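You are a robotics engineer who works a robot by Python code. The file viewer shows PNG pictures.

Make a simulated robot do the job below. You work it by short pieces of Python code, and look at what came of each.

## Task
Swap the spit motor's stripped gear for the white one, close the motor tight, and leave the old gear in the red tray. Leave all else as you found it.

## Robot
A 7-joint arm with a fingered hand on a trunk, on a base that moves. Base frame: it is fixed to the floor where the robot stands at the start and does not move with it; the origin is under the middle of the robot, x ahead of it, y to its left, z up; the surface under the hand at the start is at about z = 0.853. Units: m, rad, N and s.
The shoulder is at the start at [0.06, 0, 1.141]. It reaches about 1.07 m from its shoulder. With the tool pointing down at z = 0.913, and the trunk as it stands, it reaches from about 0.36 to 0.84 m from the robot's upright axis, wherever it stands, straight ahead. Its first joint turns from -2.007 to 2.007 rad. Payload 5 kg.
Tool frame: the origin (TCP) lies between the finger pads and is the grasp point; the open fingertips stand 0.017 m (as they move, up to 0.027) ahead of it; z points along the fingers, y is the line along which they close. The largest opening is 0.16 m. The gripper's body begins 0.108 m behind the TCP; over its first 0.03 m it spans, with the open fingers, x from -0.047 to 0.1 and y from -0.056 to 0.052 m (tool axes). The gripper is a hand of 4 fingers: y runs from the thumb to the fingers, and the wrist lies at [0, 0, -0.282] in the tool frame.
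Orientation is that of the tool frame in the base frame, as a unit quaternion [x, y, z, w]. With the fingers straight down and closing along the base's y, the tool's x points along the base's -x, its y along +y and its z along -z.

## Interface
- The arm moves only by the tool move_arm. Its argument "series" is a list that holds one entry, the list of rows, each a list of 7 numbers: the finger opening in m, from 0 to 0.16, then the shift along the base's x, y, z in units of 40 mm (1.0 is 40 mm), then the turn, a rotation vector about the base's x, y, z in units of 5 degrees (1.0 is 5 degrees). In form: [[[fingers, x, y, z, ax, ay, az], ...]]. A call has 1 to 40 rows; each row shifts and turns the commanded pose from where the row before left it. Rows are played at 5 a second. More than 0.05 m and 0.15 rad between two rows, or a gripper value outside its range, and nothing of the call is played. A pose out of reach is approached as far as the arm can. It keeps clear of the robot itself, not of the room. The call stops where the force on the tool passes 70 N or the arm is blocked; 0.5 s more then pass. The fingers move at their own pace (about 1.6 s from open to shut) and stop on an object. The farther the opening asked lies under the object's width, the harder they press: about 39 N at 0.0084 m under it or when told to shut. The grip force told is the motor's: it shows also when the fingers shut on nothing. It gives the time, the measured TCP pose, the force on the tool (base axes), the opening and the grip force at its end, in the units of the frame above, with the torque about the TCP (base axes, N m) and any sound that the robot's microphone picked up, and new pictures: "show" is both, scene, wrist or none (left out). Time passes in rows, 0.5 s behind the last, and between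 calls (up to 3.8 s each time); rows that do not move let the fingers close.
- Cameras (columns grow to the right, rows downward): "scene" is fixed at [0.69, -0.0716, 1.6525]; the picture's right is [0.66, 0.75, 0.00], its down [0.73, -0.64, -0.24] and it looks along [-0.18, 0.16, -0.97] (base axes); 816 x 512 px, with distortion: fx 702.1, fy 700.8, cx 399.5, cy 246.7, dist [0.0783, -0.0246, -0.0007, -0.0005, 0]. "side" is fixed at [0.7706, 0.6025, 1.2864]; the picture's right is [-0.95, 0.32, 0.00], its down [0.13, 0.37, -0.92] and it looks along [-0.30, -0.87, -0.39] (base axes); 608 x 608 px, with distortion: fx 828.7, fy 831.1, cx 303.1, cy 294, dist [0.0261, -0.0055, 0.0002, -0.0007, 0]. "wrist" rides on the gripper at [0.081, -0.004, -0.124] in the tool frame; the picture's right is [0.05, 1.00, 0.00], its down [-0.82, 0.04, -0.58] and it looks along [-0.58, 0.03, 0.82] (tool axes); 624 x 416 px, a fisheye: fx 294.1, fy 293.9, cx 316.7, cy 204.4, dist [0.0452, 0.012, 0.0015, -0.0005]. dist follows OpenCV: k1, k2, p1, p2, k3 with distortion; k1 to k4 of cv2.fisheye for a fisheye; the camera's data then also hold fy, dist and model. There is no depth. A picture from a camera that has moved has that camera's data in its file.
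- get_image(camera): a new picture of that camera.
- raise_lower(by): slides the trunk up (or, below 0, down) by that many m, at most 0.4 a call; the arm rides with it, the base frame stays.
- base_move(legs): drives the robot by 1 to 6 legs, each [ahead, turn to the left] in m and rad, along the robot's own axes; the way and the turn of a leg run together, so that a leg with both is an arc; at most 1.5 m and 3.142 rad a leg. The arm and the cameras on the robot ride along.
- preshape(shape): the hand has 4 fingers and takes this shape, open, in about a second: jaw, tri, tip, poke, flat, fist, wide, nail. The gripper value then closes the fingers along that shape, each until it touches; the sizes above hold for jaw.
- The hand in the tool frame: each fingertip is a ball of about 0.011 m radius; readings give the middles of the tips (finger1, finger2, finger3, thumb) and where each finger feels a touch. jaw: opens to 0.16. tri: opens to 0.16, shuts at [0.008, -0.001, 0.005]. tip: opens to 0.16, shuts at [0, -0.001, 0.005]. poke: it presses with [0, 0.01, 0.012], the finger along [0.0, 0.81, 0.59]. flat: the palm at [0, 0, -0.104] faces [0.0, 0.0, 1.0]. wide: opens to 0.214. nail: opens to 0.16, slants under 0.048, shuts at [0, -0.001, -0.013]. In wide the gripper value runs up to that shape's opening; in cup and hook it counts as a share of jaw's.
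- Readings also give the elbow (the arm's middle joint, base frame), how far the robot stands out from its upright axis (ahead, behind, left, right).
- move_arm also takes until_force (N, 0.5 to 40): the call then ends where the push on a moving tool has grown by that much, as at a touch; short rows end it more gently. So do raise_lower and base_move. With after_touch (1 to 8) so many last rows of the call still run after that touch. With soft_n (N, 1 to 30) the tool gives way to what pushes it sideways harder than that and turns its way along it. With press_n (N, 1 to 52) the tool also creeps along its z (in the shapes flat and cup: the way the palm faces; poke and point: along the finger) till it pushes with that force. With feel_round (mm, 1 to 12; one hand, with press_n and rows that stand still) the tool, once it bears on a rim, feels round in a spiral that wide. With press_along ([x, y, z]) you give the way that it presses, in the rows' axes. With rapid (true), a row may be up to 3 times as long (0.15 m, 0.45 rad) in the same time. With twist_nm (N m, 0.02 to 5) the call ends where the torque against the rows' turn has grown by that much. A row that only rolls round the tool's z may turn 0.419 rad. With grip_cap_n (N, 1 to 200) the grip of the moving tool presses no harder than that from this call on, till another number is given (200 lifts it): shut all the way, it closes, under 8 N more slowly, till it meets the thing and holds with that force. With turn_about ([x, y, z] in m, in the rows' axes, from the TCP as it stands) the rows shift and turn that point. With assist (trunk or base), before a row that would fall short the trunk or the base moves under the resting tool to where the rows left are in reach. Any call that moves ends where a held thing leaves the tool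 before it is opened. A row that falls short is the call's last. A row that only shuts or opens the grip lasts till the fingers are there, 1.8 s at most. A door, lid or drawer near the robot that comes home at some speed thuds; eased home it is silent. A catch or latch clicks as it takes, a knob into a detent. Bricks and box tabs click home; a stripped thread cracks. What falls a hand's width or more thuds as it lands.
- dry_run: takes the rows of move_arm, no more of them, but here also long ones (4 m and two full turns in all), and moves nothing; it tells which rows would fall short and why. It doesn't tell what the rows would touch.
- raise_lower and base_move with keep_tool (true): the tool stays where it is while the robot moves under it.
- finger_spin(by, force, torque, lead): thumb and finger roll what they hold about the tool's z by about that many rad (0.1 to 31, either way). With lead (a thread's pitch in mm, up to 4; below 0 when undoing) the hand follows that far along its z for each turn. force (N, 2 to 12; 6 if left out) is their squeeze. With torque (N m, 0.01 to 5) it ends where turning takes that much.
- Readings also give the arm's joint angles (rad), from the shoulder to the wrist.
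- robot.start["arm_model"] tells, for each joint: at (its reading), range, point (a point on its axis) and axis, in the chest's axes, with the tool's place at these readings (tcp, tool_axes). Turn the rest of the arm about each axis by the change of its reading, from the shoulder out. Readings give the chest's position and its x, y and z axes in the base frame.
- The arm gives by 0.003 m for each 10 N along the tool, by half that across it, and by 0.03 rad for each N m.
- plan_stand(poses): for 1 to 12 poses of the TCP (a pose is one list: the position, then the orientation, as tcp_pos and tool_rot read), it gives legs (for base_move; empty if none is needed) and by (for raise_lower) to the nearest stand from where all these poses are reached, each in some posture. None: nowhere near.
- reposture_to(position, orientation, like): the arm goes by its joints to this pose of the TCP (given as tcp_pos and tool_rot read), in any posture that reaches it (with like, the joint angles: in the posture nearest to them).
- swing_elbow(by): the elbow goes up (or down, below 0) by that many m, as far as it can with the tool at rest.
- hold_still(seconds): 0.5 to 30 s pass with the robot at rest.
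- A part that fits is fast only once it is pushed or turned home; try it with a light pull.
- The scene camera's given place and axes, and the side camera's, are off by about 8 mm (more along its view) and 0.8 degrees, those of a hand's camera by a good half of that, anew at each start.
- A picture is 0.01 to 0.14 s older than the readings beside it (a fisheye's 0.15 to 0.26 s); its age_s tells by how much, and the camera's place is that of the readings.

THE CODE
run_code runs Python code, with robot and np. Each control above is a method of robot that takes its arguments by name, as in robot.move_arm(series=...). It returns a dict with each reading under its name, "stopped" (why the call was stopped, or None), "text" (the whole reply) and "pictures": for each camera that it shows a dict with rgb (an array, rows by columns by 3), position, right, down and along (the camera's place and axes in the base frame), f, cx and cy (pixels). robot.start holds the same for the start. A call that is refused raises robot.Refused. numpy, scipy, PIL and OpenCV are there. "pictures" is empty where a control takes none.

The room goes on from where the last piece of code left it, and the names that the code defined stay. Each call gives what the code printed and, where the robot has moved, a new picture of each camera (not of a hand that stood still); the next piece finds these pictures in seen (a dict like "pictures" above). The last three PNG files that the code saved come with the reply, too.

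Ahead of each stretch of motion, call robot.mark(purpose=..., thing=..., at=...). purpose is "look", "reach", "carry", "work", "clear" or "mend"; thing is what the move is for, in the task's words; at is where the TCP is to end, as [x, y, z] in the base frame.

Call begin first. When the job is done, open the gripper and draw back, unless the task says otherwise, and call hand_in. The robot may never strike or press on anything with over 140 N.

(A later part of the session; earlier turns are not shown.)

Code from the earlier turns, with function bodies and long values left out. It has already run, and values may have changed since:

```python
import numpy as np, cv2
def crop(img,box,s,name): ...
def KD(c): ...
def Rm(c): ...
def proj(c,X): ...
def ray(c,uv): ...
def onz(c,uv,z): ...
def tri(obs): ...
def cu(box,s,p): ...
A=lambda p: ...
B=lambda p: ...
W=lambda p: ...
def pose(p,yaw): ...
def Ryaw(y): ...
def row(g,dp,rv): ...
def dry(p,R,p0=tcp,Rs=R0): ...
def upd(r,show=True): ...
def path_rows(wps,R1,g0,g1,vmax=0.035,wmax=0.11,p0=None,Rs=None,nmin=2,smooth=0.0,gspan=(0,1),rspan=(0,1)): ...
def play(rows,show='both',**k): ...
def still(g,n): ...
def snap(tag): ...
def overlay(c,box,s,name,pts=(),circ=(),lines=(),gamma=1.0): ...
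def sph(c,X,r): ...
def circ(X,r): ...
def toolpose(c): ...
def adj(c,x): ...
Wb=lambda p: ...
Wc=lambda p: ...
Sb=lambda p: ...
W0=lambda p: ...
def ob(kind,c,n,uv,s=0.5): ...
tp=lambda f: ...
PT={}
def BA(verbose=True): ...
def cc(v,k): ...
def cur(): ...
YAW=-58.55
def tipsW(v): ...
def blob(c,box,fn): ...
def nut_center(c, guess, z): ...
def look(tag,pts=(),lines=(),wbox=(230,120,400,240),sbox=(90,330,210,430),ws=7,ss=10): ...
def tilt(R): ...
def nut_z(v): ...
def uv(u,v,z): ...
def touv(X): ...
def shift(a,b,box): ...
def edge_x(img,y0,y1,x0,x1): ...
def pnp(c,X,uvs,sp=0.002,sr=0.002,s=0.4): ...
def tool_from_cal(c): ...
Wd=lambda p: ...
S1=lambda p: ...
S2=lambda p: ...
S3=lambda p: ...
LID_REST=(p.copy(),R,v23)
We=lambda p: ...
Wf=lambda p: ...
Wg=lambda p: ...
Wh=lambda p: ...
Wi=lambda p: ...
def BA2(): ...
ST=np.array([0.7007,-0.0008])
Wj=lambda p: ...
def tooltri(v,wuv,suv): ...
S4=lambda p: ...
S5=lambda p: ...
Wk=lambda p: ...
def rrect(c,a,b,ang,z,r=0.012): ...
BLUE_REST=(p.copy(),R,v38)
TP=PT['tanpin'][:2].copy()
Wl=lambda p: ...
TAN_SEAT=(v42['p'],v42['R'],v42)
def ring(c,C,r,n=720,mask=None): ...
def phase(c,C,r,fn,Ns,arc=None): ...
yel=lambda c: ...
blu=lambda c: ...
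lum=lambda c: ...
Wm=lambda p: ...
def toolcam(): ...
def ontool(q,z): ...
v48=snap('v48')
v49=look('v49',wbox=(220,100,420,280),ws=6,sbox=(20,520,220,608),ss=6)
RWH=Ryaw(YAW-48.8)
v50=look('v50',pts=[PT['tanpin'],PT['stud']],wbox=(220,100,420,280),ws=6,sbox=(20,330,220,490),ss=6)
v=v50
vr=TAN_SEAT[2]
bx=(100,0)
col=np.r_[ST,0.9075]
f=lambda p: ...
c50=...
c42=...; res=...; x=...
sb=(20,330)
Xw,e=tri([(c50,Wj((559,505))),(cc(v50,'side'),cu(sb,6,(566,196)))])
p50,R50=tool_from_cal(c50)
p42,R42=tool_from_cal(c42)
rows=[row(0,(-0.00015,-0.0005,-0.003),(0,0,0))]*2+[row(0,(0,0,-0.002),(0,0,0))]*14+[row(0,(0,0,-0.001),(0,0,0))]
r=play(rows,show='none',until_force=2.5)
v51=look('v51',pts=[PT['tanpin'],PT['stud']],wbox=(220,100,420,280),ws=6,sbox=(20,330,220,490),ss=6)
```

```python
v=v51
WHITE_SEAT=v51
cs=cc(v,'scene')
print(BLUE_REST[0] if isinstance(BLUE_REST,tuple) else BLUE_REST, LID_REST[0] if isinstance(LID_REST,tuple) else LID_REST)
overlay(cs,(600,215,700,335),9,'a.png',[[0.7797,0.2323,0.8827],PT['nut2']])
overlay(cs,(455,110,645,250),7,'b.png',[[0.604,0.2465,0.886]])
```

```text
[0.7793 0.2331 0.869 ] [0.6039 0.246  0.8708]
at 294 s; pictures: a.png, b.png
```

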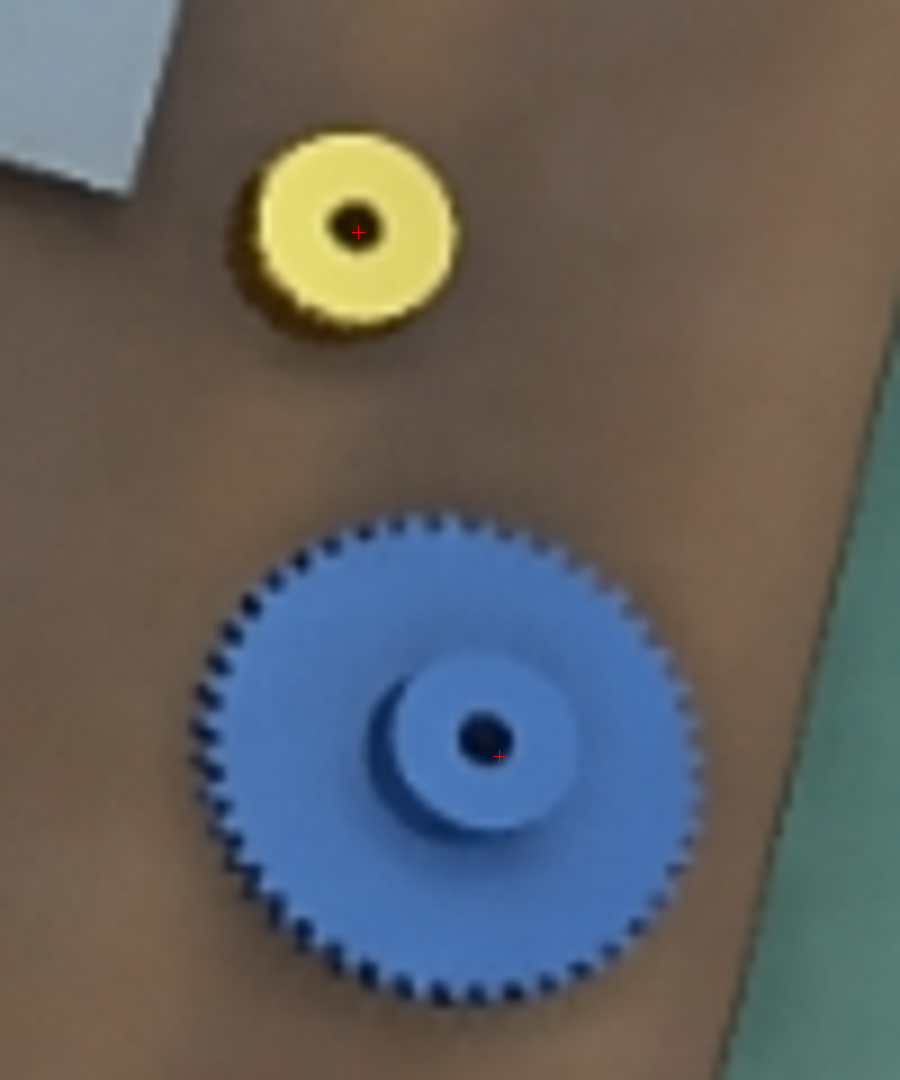

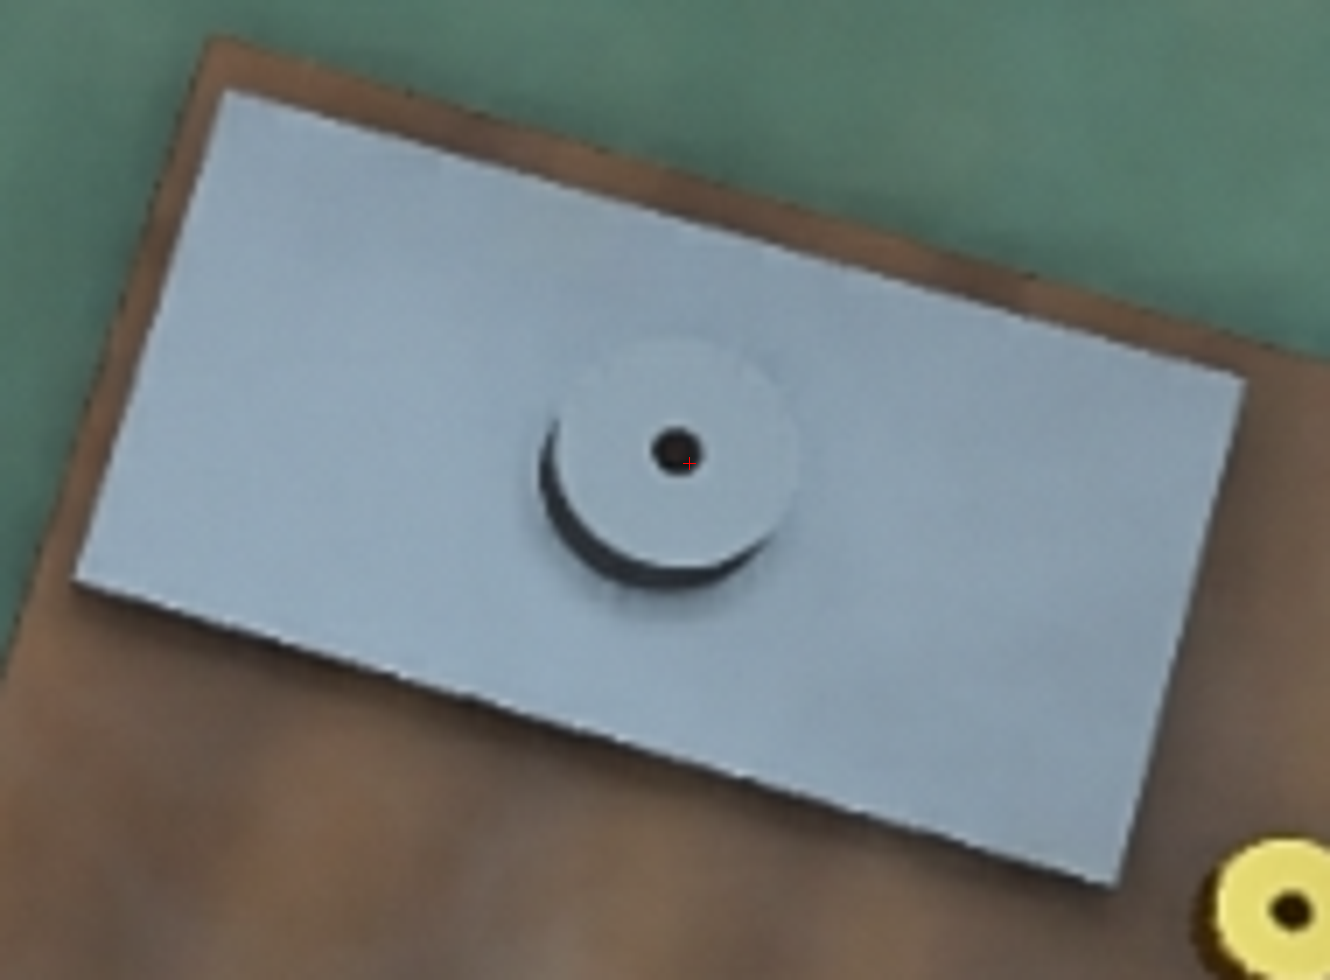

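```python
qb=cu((600,215),9,(486,740)); qn=cu((600,215),9,(355,226)); ql=cu((455,110),7,(678,452))
print('blue',onz(cs,qb,0.8827),'nut',onz(cs,qn,0.878),'lid',onz(cs,ql,0.8855))
Lc=[onz(cs,cu((455,110),7,p),0.8735) for p in [(227,88),(1247,379),(1115,886),(73,579)]]
Lc=np.array(Lc); print(Lc, Lc.mean(0))
for i in range(4):
    d=Lc[(i+1)%4]-Lc[i]; print(np.linalg.norm(d),np.degrees(np.arctan2(d[1],d[0])))
for vv,q in ((v48,cu((0,0),2,(853,177))),(v49,np.array([430.3,93.2]))):
    print(tri([(cs,qb),(cc(vv,'wrist'),q)]))
# tooth phases
for r_ in (0.029,0.030,0.031): print('blue',phase(cs,np.r_[onz(cs,qb,0.8827)[:2],0.872],r_,blu,range(38,47)))
c51=cc(v51,'wrist')
c51,x,res=pnp(c51,[PT['stud'],PT['tanpin'],col,PT['outcap']],[Wj((125,340)),Wj((562,505)),Wj((233,130)),np.array([177.5,65.])]); print(x,res)
overlay(c51,(100,0,440,260),4,'a.png',[PT[k] for k in ('stud','outcap','h_ul','h_ur','h_lr','h_ll','tanpin')])
for r_ in (0.009,0.0097,0.0104): print('white pinion',phase(c51,np.r_[onz(c51,Wj((562,505)),0.9213)[:2],0.9213],r_,lum,range(12,17),arc=(30,130)))
for r_ in (0.0195,0.0205): print('out',phase(c51,np.r_[PT['outcap'][:2],0.9135],r_,yel,range(26,31)))
```

```text
blue [0.7772 0.2326 0.8827] nut [0.7215 0.2693 0.878 ] lid [0.6013 0.2467 0.8855]
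[[0.5023 0.2393 0.8735]
 [0.6524 0.3313 0.8735]
 [0.7003 0.253  0.8735]
 [0.5503 0.1607 0.8735]] [0.6013 0.2461 0.8735]
0.1760169984990506 31.51214896991251
0.091849339135293 -58.56741396907912
0.17603324340467078 -148.3991680696374
0.0921218283124463 121.42284888232098
(array([0.7769, 0.2322, 0.8829]), [array([-0.4, -0. ]), array([ 0.7, -0. ])])
(array([0.7773, 0.2327, 0.8822]), [array([-0.,  0.]), array([ 0.1, -0. ])])
blue [(42, np.float64(1.8), np.float64(6.11)), (41, np.float64(0.9), np.float64(4.46)), (40, np.float64(0.6), np.float64(2.48))]
blue [(42, np.float64(2.0), np.float64(6.13)), (41, np.float64(0.8), np.float64(4.52)), (40, np.float64(0.4), np.float64(2.71))]
blue [(42, np.float64(1.5), np.float64(6.15)), (41, np.float64(0.5), np.float64(4.55)), (44, np.float64(0.5), np.float64(1.29))]
[ 0.      0.0011 -0.0009 -0.0006 -0.0014  0.0042] [-0.2933  0.0333  0.8467 -1.5071  0.2128  1.2558 -0.6342  0.203 ]
code59:14: RuntimeWarning: invalid value encountered in power
  a=(np.degrees(t)-arc[0])%360; Lw=(arc[1]-arc[0])%360; w=np.where(a<Lw,np.sin(np.pi*a/Lw)**0.7 if True else 1,0); w=np.nan_to_num(w)
white pinion [(14, np.float64(21.3), np.float64(16.33)), (13, np.float64(21.2), np.float64(11.5)), (15, np.float64(18.2), np.float64(20.53))]
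white pinion [(14, np.float64(28.2), np.float64(16.54)), (13, np.float64(27.0), np.float64(11.65)), (15, np.float64(25.1), np.float64(20.81))]
white pinion [(14, np.float64(24.3), np.float64(16.76)), (15, np.float64(22.6), np.float64(21.1)), (13, np.float64(22.1), np.float64(11.84))]
out [(28, np.float64(14.1), np.float64(10.25)), (27, np.float64(2.1), np.float64(8.11)), (29, np.float64(1.8), np.float64(3.73))]
out [(28, np.float64(14.6), np.float64(10.18)), (29, np.float64(2.5), np.float64(4.06)), (27, np.float64(2.1), np.float64(7.88))]
at 294 s; pictures: a.png
```

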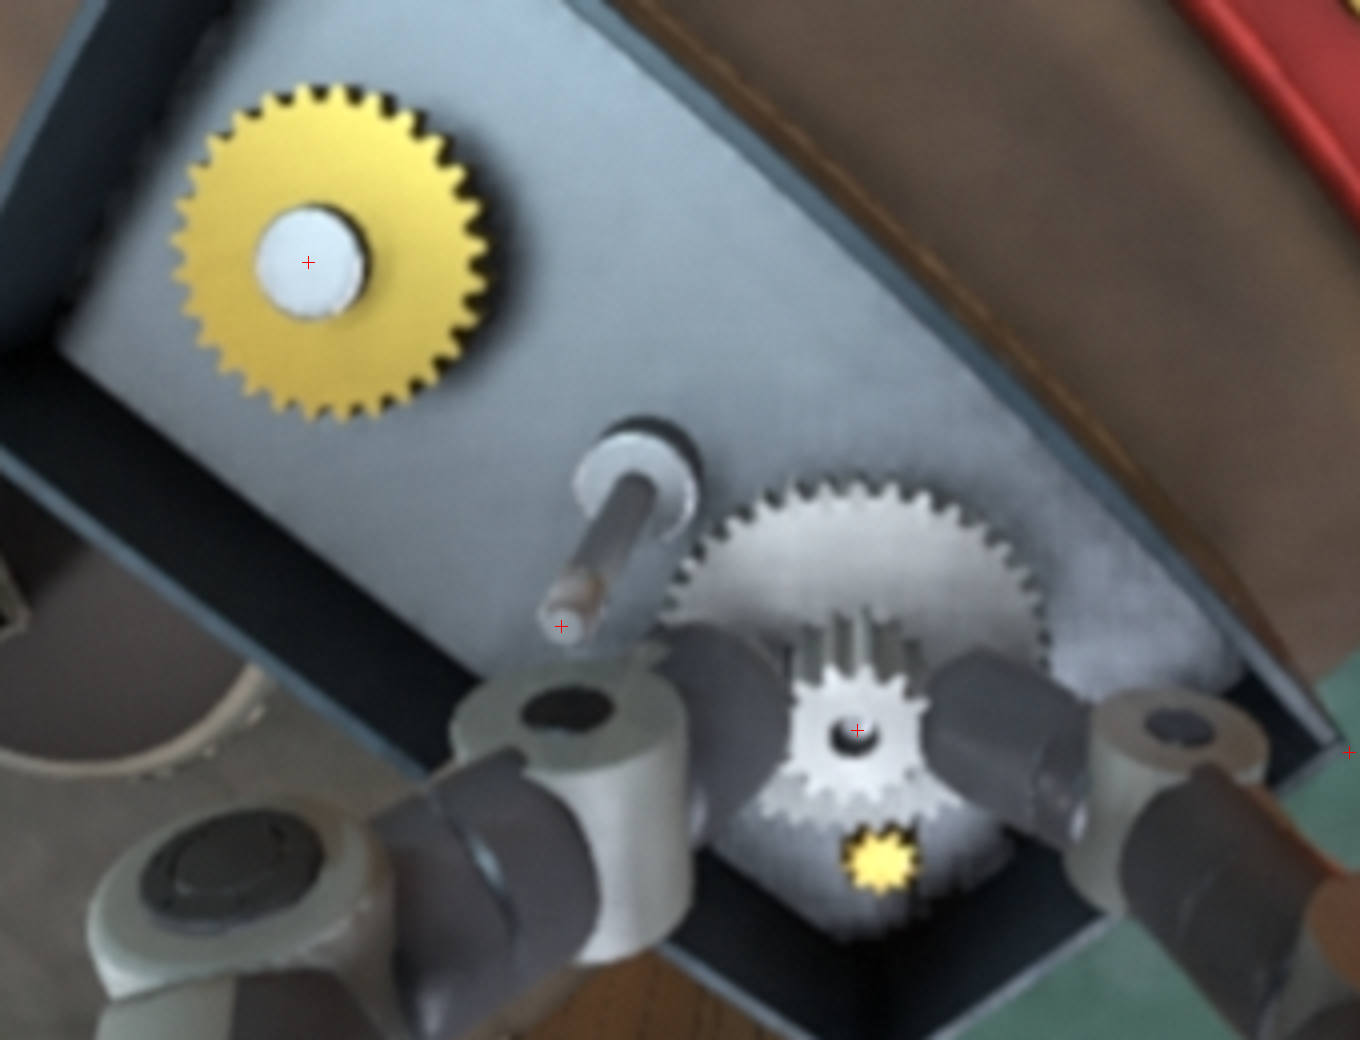

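```python
robot.mark(purpose='work',thing='the white gear',at=[0.7225,-0.0333,0.9240])
ab=RWH.apply([-0.0025,-0.0003,0]); print(ab)
rows=[row(0,(0,0,0),(0,0,np.radians(4.3)))]*2
r=play(rows,show='none',turn_about=list(map(float,ab)))
v52=look('v52',pts=[PT['tanpin'],PT['stud']],wbox=(220,100,420,280),ws=6,sbox=(20,330,220,490),ss=6)
```

```text
[-0.001  -0.0023  0.    ]
time: 294.4
tcp_pos: [0.7222, -0.0321, 0.9249]
tool_rot: [0.758, 0.652, 0.0, 0.0]
ft_force: [0.0, 0.5, 2.6]
moment: [-0.02, 0.01, -0.02]
grip_width: 0.0174
grasp_force: 4.8
shape: tip
fingertips: [[0.0303, 0.1004, 0.0024], [-0.0006, 0.0182, 0.0057], [-0.0301, 0.1012, 0.001], [0.0004, -0.0197, 0.0042]]
touch: [-, [-0.001, 0.0096, 0.0059], -, [-0.001, -0.0099, 0.0042]]
joint angles: [-0.014, 0.815, -0.105, 1.311, -0.241, 1.197, -0.284]
elbow: [0.3679, -0.0022, 1.378]
joints allow a turn about the tool's z of: [4.712, -3.142]
trunk travel left (down, up): [-0.75, 0.24]
robot x, y, heading: [0.0027, 0.0005, 0.001]
stands out: [0.841, 0.302, 0.345, 0.345]
chest position: [-0.0007, -0.0001, 1.141]
chest axes: [[1.0, -0.0001, 0.0001], [0.0001, 1.0, 0.0], [-0.0001, 0.0, 1.0]]
v52 [ 0.721  -0.0326  0.9236] [ 0.7574  0.6529 -0.001   0.0002]
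at 294 s; pictures: scene, wrist, side, a.png, b.png
```

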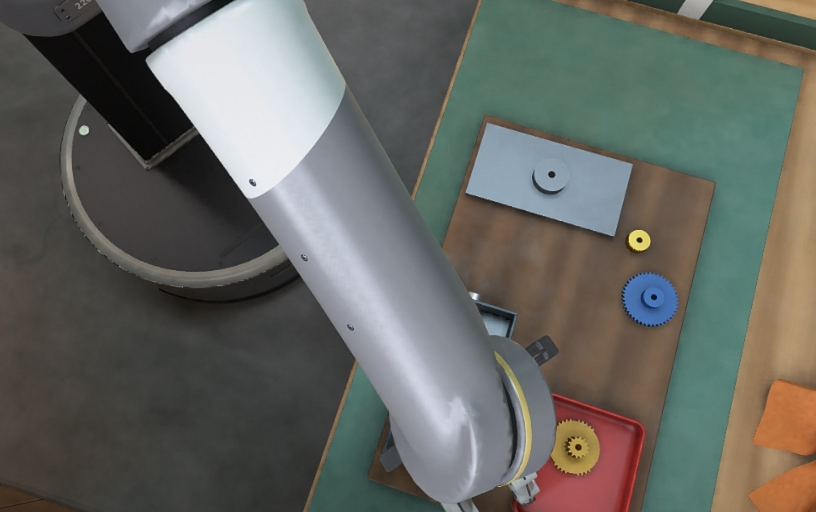

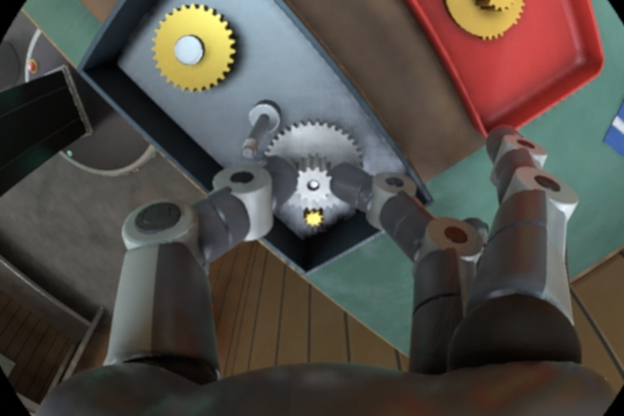

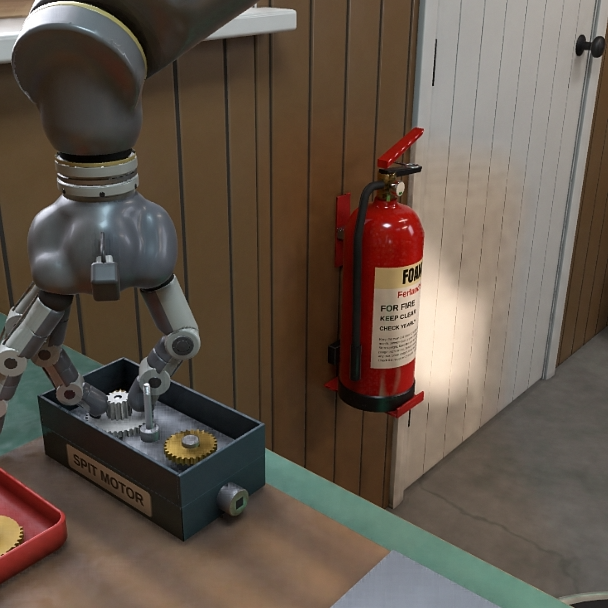

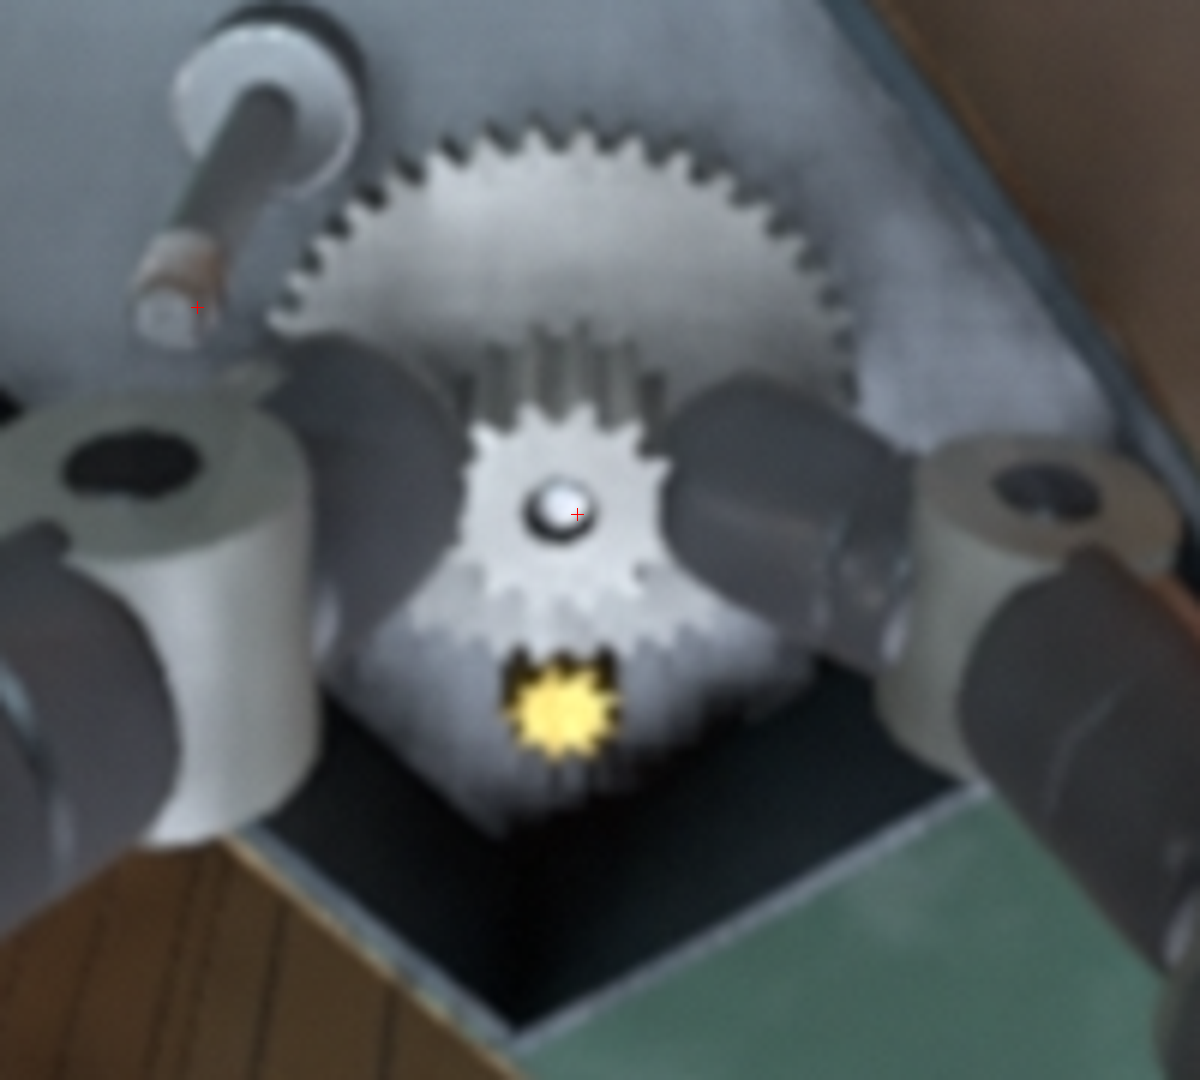

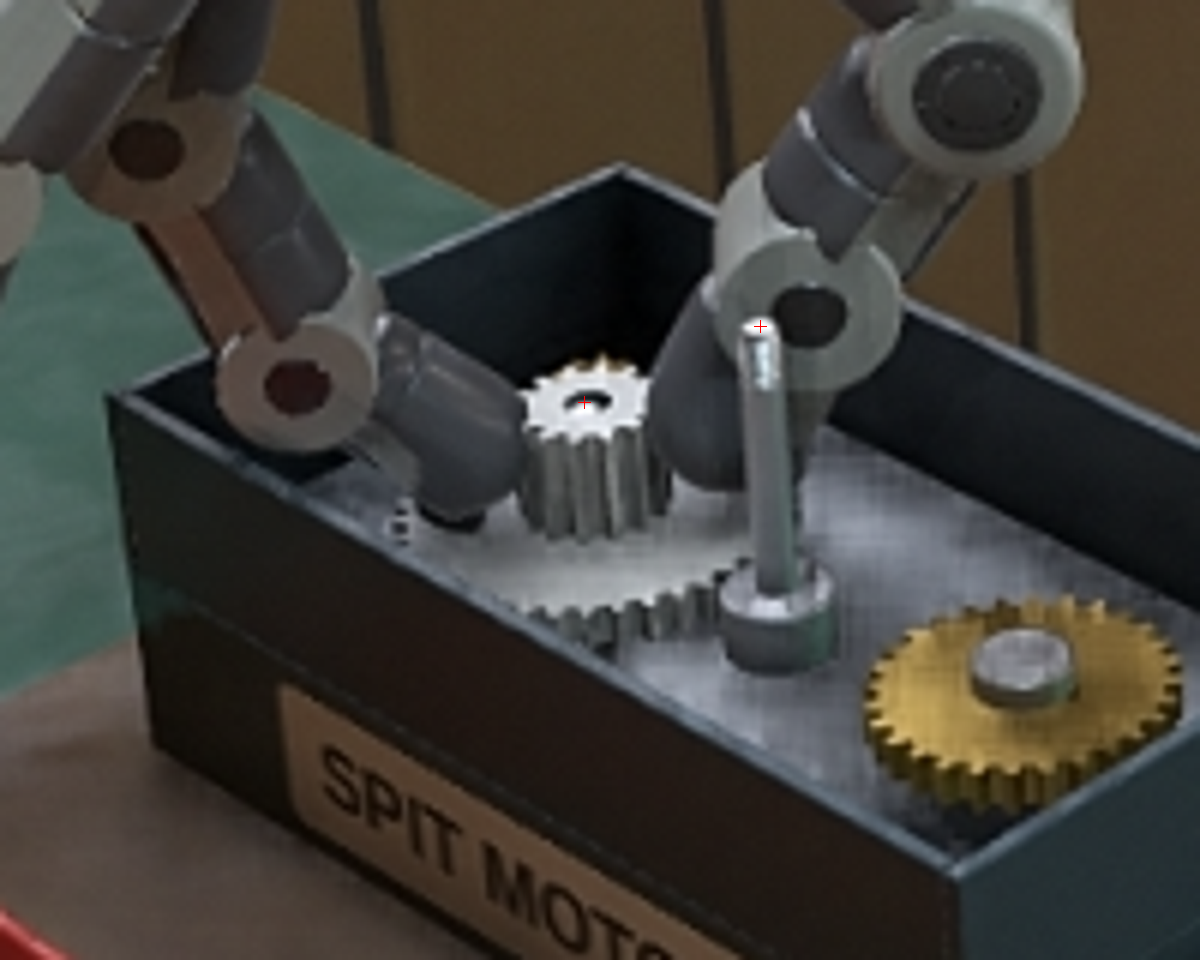

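```python
BG=np.array([0.7772,0.2326]); RBP=Ryaw(YAW-5.2)
p0=np.array([0.7222,-0.0328,0.9243])
robot.mark(purpose='clear',thing='the white gear',at=[0.7222,-0.0328,0.95])
r=play([row(0.031,(0,0,0.0005),(0,0,0)),row(0.031,(0,0,0.001),(0,0,0)),row(0.031,(0,0,0.005),(0,0,0)),row(0.031,(0,0,0.01),(0,0,0)),row(0.031,(0,0,0.01),(0,0,0))],show='none')
v53=snap('v53')
p0=p0+[0,0,0.0265]
tgt=np.r_[BG,0.92]
robot.mark(purpose='reach',thing='the blue gear that covers the stripped gear',at=[0.7772,0.2326,0.8715])
rows=path_rows([[p0[0],p0[1],0.985],[0.757,0.13,0.985],tgt],RBP,0.031,0.06,vmax=0.03,wmax=0.09,p0=p0,smooth=0.03,rspan=(0.15,0.9),gspan=(0.5,1))
r=play(rows,show='none')
r=upd(robot.preshape(shape='nail'),False)
v54=look('v54',pts=[np.r_[BG,0.8827]],wbox=(220,80,420,260),ws=6,sbox=(20,330,220,490),ss=6)
print(r['text'])
```

```text
time: 296.7
tcp_pos: [0.7234, -0.0345, 0.95]
tool_rot: [0.758, 0.652, 0.0, 0.0]
ft_force: [-0.5, -0.4, 0.1]
moment: [-0.03, 0.0, 0.03]
grip_width: 0.0317
grasp_force: 0.0
shape: tip
fingertips: [[0.0291, 0.1243, -0.015], [0.0003, 0.0265, 0.0058], [-0.0301, 0.1239, -0.014], [-0.0005, -0.0283, 0.0043]]
joint angles: [-0.016, 0.784, -0.108, 1.297, -0.26, 1.255, -0.302]
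elbow: [0.3585, -0.0022, 1.3863]
joints allow a turn about the tool's z of: [4.712, -2.967]
trunk travel left (down, up): [-0.75, 0.24]
robot x, y, heading: [0.0027, 0.0005, 0.001]
stands out: [0.866, 0.302, 0.345, 0.345]
chest position: [-0.0005, -0.0, 1.141]
chest axes: [[1.0, 0.0, -0.0001], [0.0, 1.0, -0.0001], [0.0001, 0.0001, 1.0]]
time: 300.0
tcp_pos: [0.7792, 0.2311, 0.9177]
tool_rot: [0.529, 0.848, 0.001, 0.001]
ft_force: [-0.2, 0.3, 0.4]
moment: [0.02, 0.02, 0.0]
grip_width: 0.0594
grasp_force: 0.0
shape: tip
fingertips: [[0.0291, 0.1243, -0.015], [0.0, 0.04, 0.006], [-0.0301, 0.1239, -0.014], [-0.0003, -0.0421, 0.0038]]
joint angles: [-0.307, 1.127, 0.014, 0.724, -0.461, 1.532, -0.588]
elbow: [0.4088, 0.1104, 1.2729]
joints allow a turn about the tool's z of: [3.84, -2.443]
trunk travel left (down, up): [-0.75, 0.24]
robot x, y, heading: [0.0027, 0.0005, 0.001]
stands out: [0.922, 0.302, 0.345, 0.345]
chest position: [-0.0006, -0.0, 1.141]
chest axes: [[1.0, 0.0, 0.0], [0.0, 1.0, 0.0], [0.0, 0.0, 1.0]]
v54 [0.7784 0.2303 0.9176] [0.5299 0.8481 0.0003 0.0006]
time: 300.9
tcp_pos: [0.7792, 0.2311, 0.9177]
tool_rot: [0.529, 0.848, 0.001, 0.001]
ft_force: [0.1, -0.7, 0.5]
moment: [0.04, -0.01, 0.01]
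grip_width: 0.1597
grasp_force: 0.1
shape: nail
fingertips: [[0.0291, 0.1243, -0.015], [-0.0004, 0.0893, 0.007], [-0.0301, 0.1239, -0.014], [-0.0006, -0.0905, 0.0051]]
joint angles: [-0.305, 1.126, 0.014, 0.726, -0.461, 1.531, -0.586]
elbow: [0.4088, 0.1104, 1.2729]
trunk travel left (down, up): [-0.75, 0.24]
robot x, y, heading: [0.0027, 0.0005, 0.001]
stands out: [0.922, 0.302, 0.345, 0.345]
chest position: [-0.0005, 0.0001, 1.141]
chest axes: [[1.0, 0.0, -0.0001], [0.0, 1.0, -0.0002], [0.0001, 0.0002, 1.0]]
at 301 s; pictures: scene, wrist, side, a.png, b.png
```

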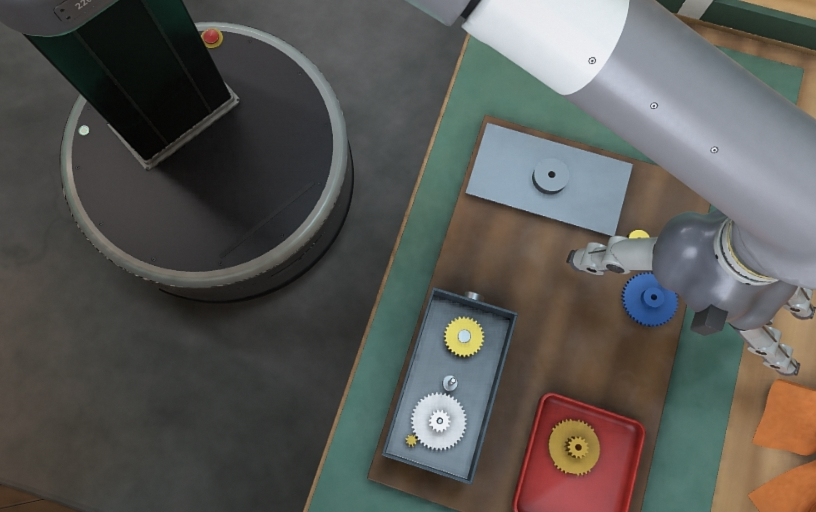

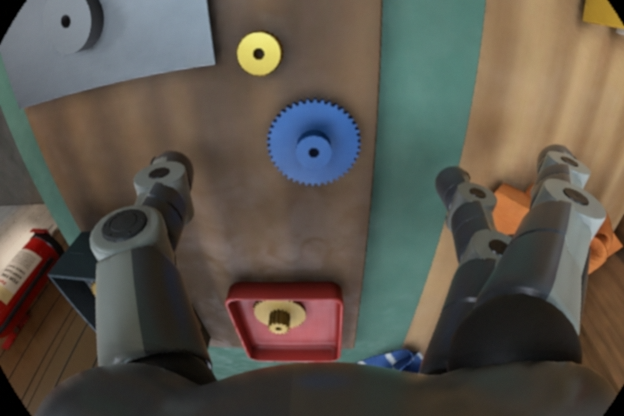

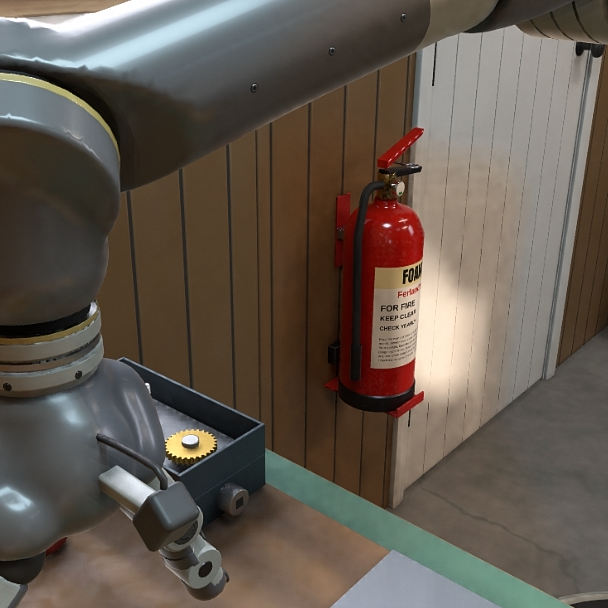

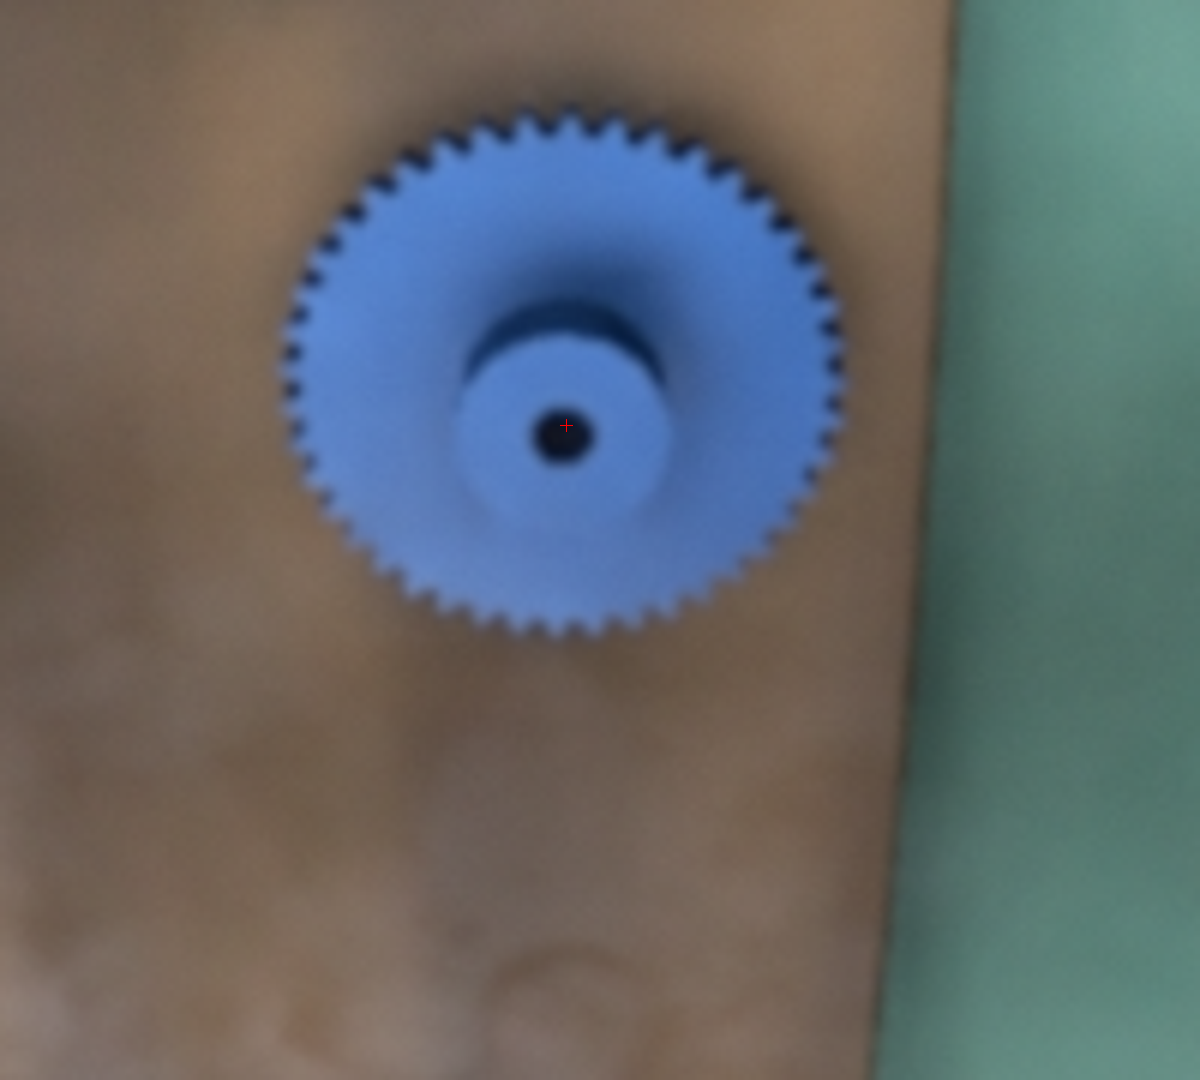

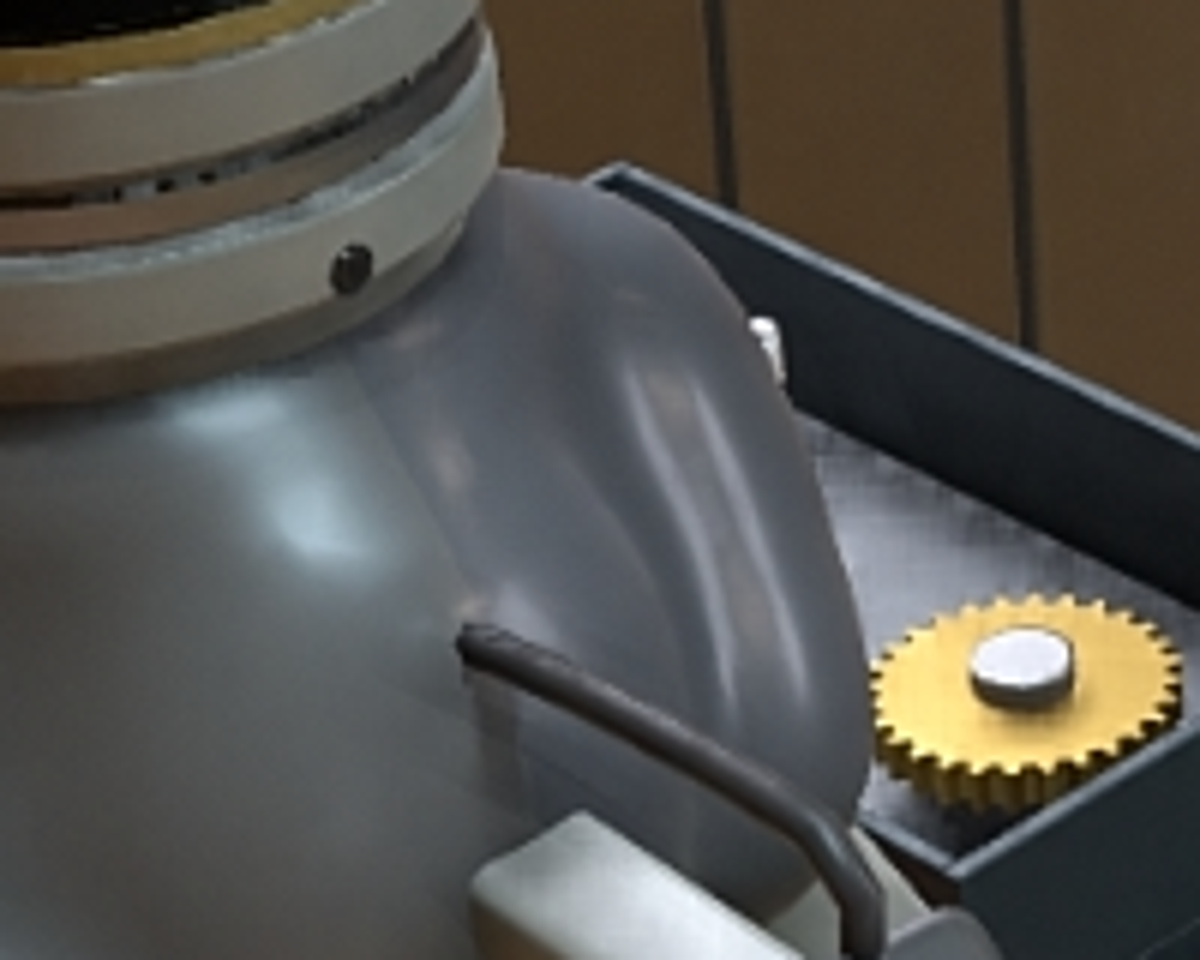

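```python
v=v54
def darkc(c,guess,rad=6,s=8):
    uv=np.array(guess,float); x0,y0=int(uv[0]-rad),int(uv[1]-rad)
    a=cv2.resize(c['rgb'][y0:y0+2*rad+1,x0:x0+2*rad+1].astype(np.float32).max(2),None,fx=s,fy=s,interpolation=cv2.INTER_CUBIC)
    th=(np.percentile(a,3)+np.percentile(a,75))/2; m=(a<th).astype(np.uint8)
    n,lab,st,cen=cv2.connectedComponentsWithStats(m); k=1+np.argmin(np.linalg.norm(cen[1:]-(rad+.5)*s,axis=1))
    return np.array([x0+(cen[k][0]+.5)/s-.5,y0+(cen[k][1]+.5)/s-.5])
cw=cc(v,'wrist'); cs=cc(v,'scene')
qb_w=darkc(cw,(313.5,152.5),8); qn_w=darkc(cw,(259,54),9); ql_w=darkc(cw,(66,21),9)
print(qb_w,qn_w,ql_w)
NUT=onz(cs,qn,0.878); LIDC=onz(cs,ql,0.8855)
print(tri([(cs,qb),(cw,qb_w)]),tri([(cs,qn),(cw,qn_w)]),tri([(cs,ql),(cw,ql_w)]))
c54,x,res=pnp(cw,[np.r_[BG,0.8827],NUT,LIDC],[qb_w,qn_w,ql_w]); print(x,res)
p54,R54=tool_from_cal(c54); print(p54,tilt(R54))
print('hub in tool',R54.inv().apply(np.r_[BG,0.8827]-p54), 'ref', ontool(Wj((558,595)),-0.0125))
WP=onz(cs,darkc(cs,(440,420.5),4),0.9213); print(WP)
for r_ in (0.0085,0.0095,0.0105): print('white pinion',phase(cs,np.r_[TP,0.9213],r_,lum,range(12,17)))
for r_ in (0.027,0.028,0.029): print('white disc',phase(cs,np.r_[TP,0.9045],r_,lum,range(38,43)))
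for r_ in (0.0195,0.0205): print('out',phase(cs,np.r_[PT['outcap'][:2],0.9135],r_,yel,range(26,31)))
overlay(cs,(380,280,520,490),6,'a.png',[PT['tanpin'],PT['stud'],PT['outcap']])
```

```text
[313.3169 152.2935] [258.1829  53.547 ] [65.304  21.1094]
(array([0.7771, 0.232 , 0.8842]), [array([0., 0.]), array([-0., -0.])]) (array([0.722 , 0.2687, 0.8791]), [array([0.3, 0.4]), array([-0.8, -0.6])]) (array([0.6022, 0.2452, 0.8876]), [array([-0.1,  0.7]), array([-0.8, -1. ])])
[-0.0001 -0.0014 -0.0006  0.001   0.0003 -0.004 ] [ 0.6465  0.4233 -1.1252  0.3709  0.5545 -0.8707]
[0.7776 0.2314 0.9174] [ 0.0032 -0.2044 -5.6492]
hub in tool [0.0013 0.     0.0347] ref [-0.001  -0.0003 -0.0125]
[ 0.7212 -0.0351  0.9213]
white pinion [(14, np.float64(6.8), np.float64(20.89)), (13, np.float64(6.3), np.float64(22.5)), (12, np.float64(2.4), np.float64(23.55))]
white pinion [(14, np.float64(15.1), np.float64(20.33)), (13, np.float64(7.2), np.float64(22.79)), (15, np.float64(6.3), np.float64(8.68))]
white pinion [(14, np.float64(11.8), np.float64(20.57)), (15, np.float64(7.5), np.float64(8.45)), (13, np.float64(2.2), np.float64(25.79))]
white disc [(40, np.float64(18.4), np.float64(7.76)), (39, np.float64(10.9), np.float64(7.79)), (41, np.float64(5.3), np.float64(4.22))]
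white disc [(40, np.float64(19.3), np.float64(7.72)), (41, np.float64(10.4), np.float64(3.81)), (39, np.float64(6.4), np.float64(7.95))]
white disc [(40, np.float64(8.1), np.float64(7.64)), (41, np.float64(6.8), np.float64(3.78)), (38, np.float64(1.2), np.float64(2.57))]
out [(28, np.float64(3.3), np.float64(10.05)), (27, np.float64(0.5), np.float64(8.09)), (29, np.float64(0.2), np.float64(3.07))]
out [(28, np.float64(3.9), np.float64(10.02)), (27, np.float64(0.5), np.float64(7.74)), (29, np.float64(0.3), np.float64(3.52))]
at 301 s; pictures: a.png
```

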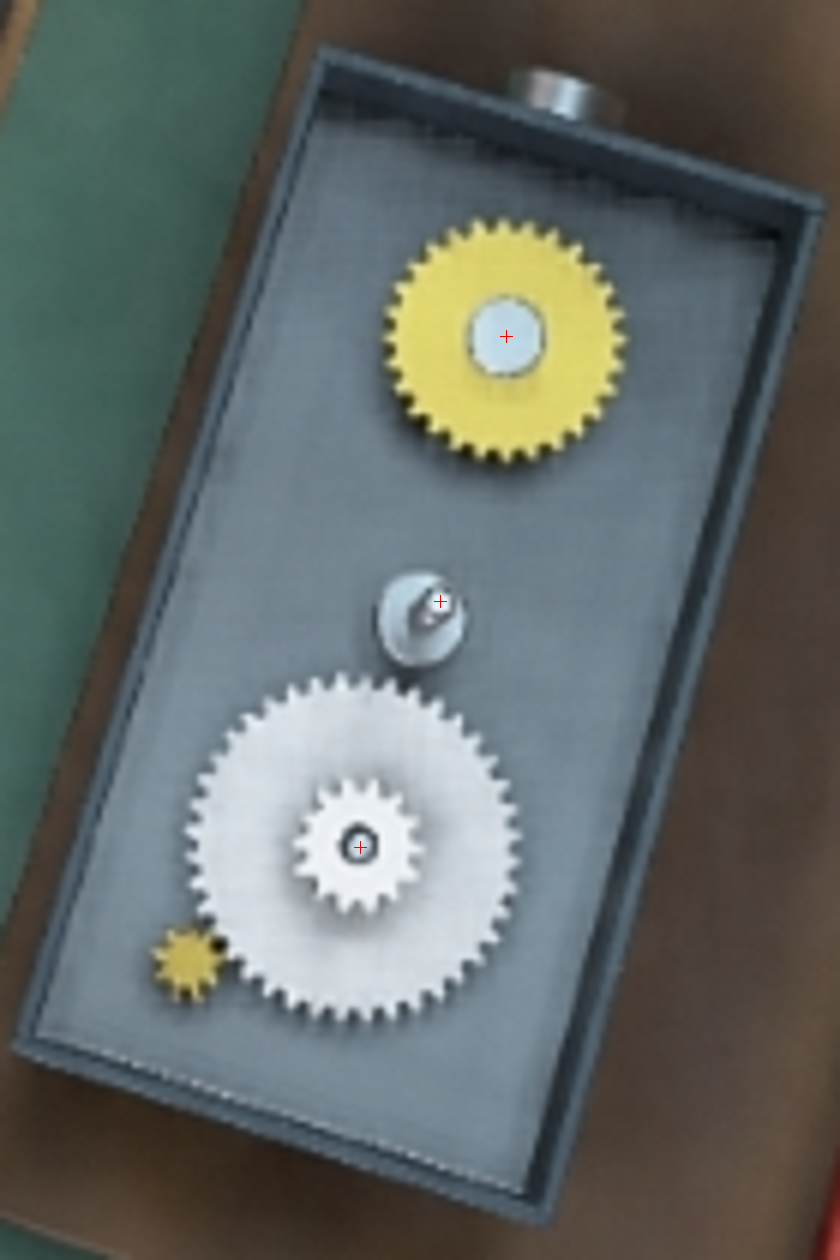

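```python
d=R54.apply([0.0013,0.0004,0]); d[2]=-0.0305
w=np.array([1,2,2,2,2,2,1.5,1]); w=w/w.sum()
r=play([row(0.031,d*k,(0,0,0)) for k in w]+still(0.031,1),show='none')
v55=look('v55',pts=[np.r_[BG,0.8827]],wbox=(220,100,420,280),ws=6,sbox=(20,330,220,490),ss=3)
q=darkc(cc(v55,'wrist'),proj(cc(v55,'wrist'),np.r_[BG,0.8827])[0],10); print(q, ontool(q,0.004))
```

```text
time: 303.2
tcp_pos: [0.7789, 0.2337, 0.8891]
tool_rot: [0.529, 0.848, 0.001, 0.001]
ft_force: [-0.1, -0.4, -0.4]
moment: [0.01, 0.01, 0.0]
grip_width: 0.0419
grasp_force: 2.6
shape: nail
fingertips: [[0.0291, 0.1243, -0.015], [0.0, 0.0254, -0.012], [-0.0301, 0.1239, -0.014], [0.0002, -0.0309, -0.0155]]
joint angles: [-0.305, 1.157, 0.019, 0.742, -0.443, 1.47, -0.56]
elbow: [0.4154, 0.1121, 1.2602]
joints allow a turn about the tool's z of: [3.84, -2.618]
trunk travel left (down, up): [-0.75, 0.24]
robot x, y, heading: [0.0027, 0.0005, 0.001]
stands out: [0.922, 0.302, 0.345, 0.345]
chest position: [-0.0005, 0.0001, 1.141]
chest axes: [[1.0, 0.0, -0.0001], [0.0, 1.0, -0.0002], [0.0001, 0.0002, 1.0]]
v55 [0.7777 0.2323 0.8874] [0.5292 0.8485 0.0003 0.0004]
[312.3791 179.4649] [ 0.0001 -0.0006  0.004 ]
at 303 s; pictures: scene, wrist, side, a.png, b.png
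```

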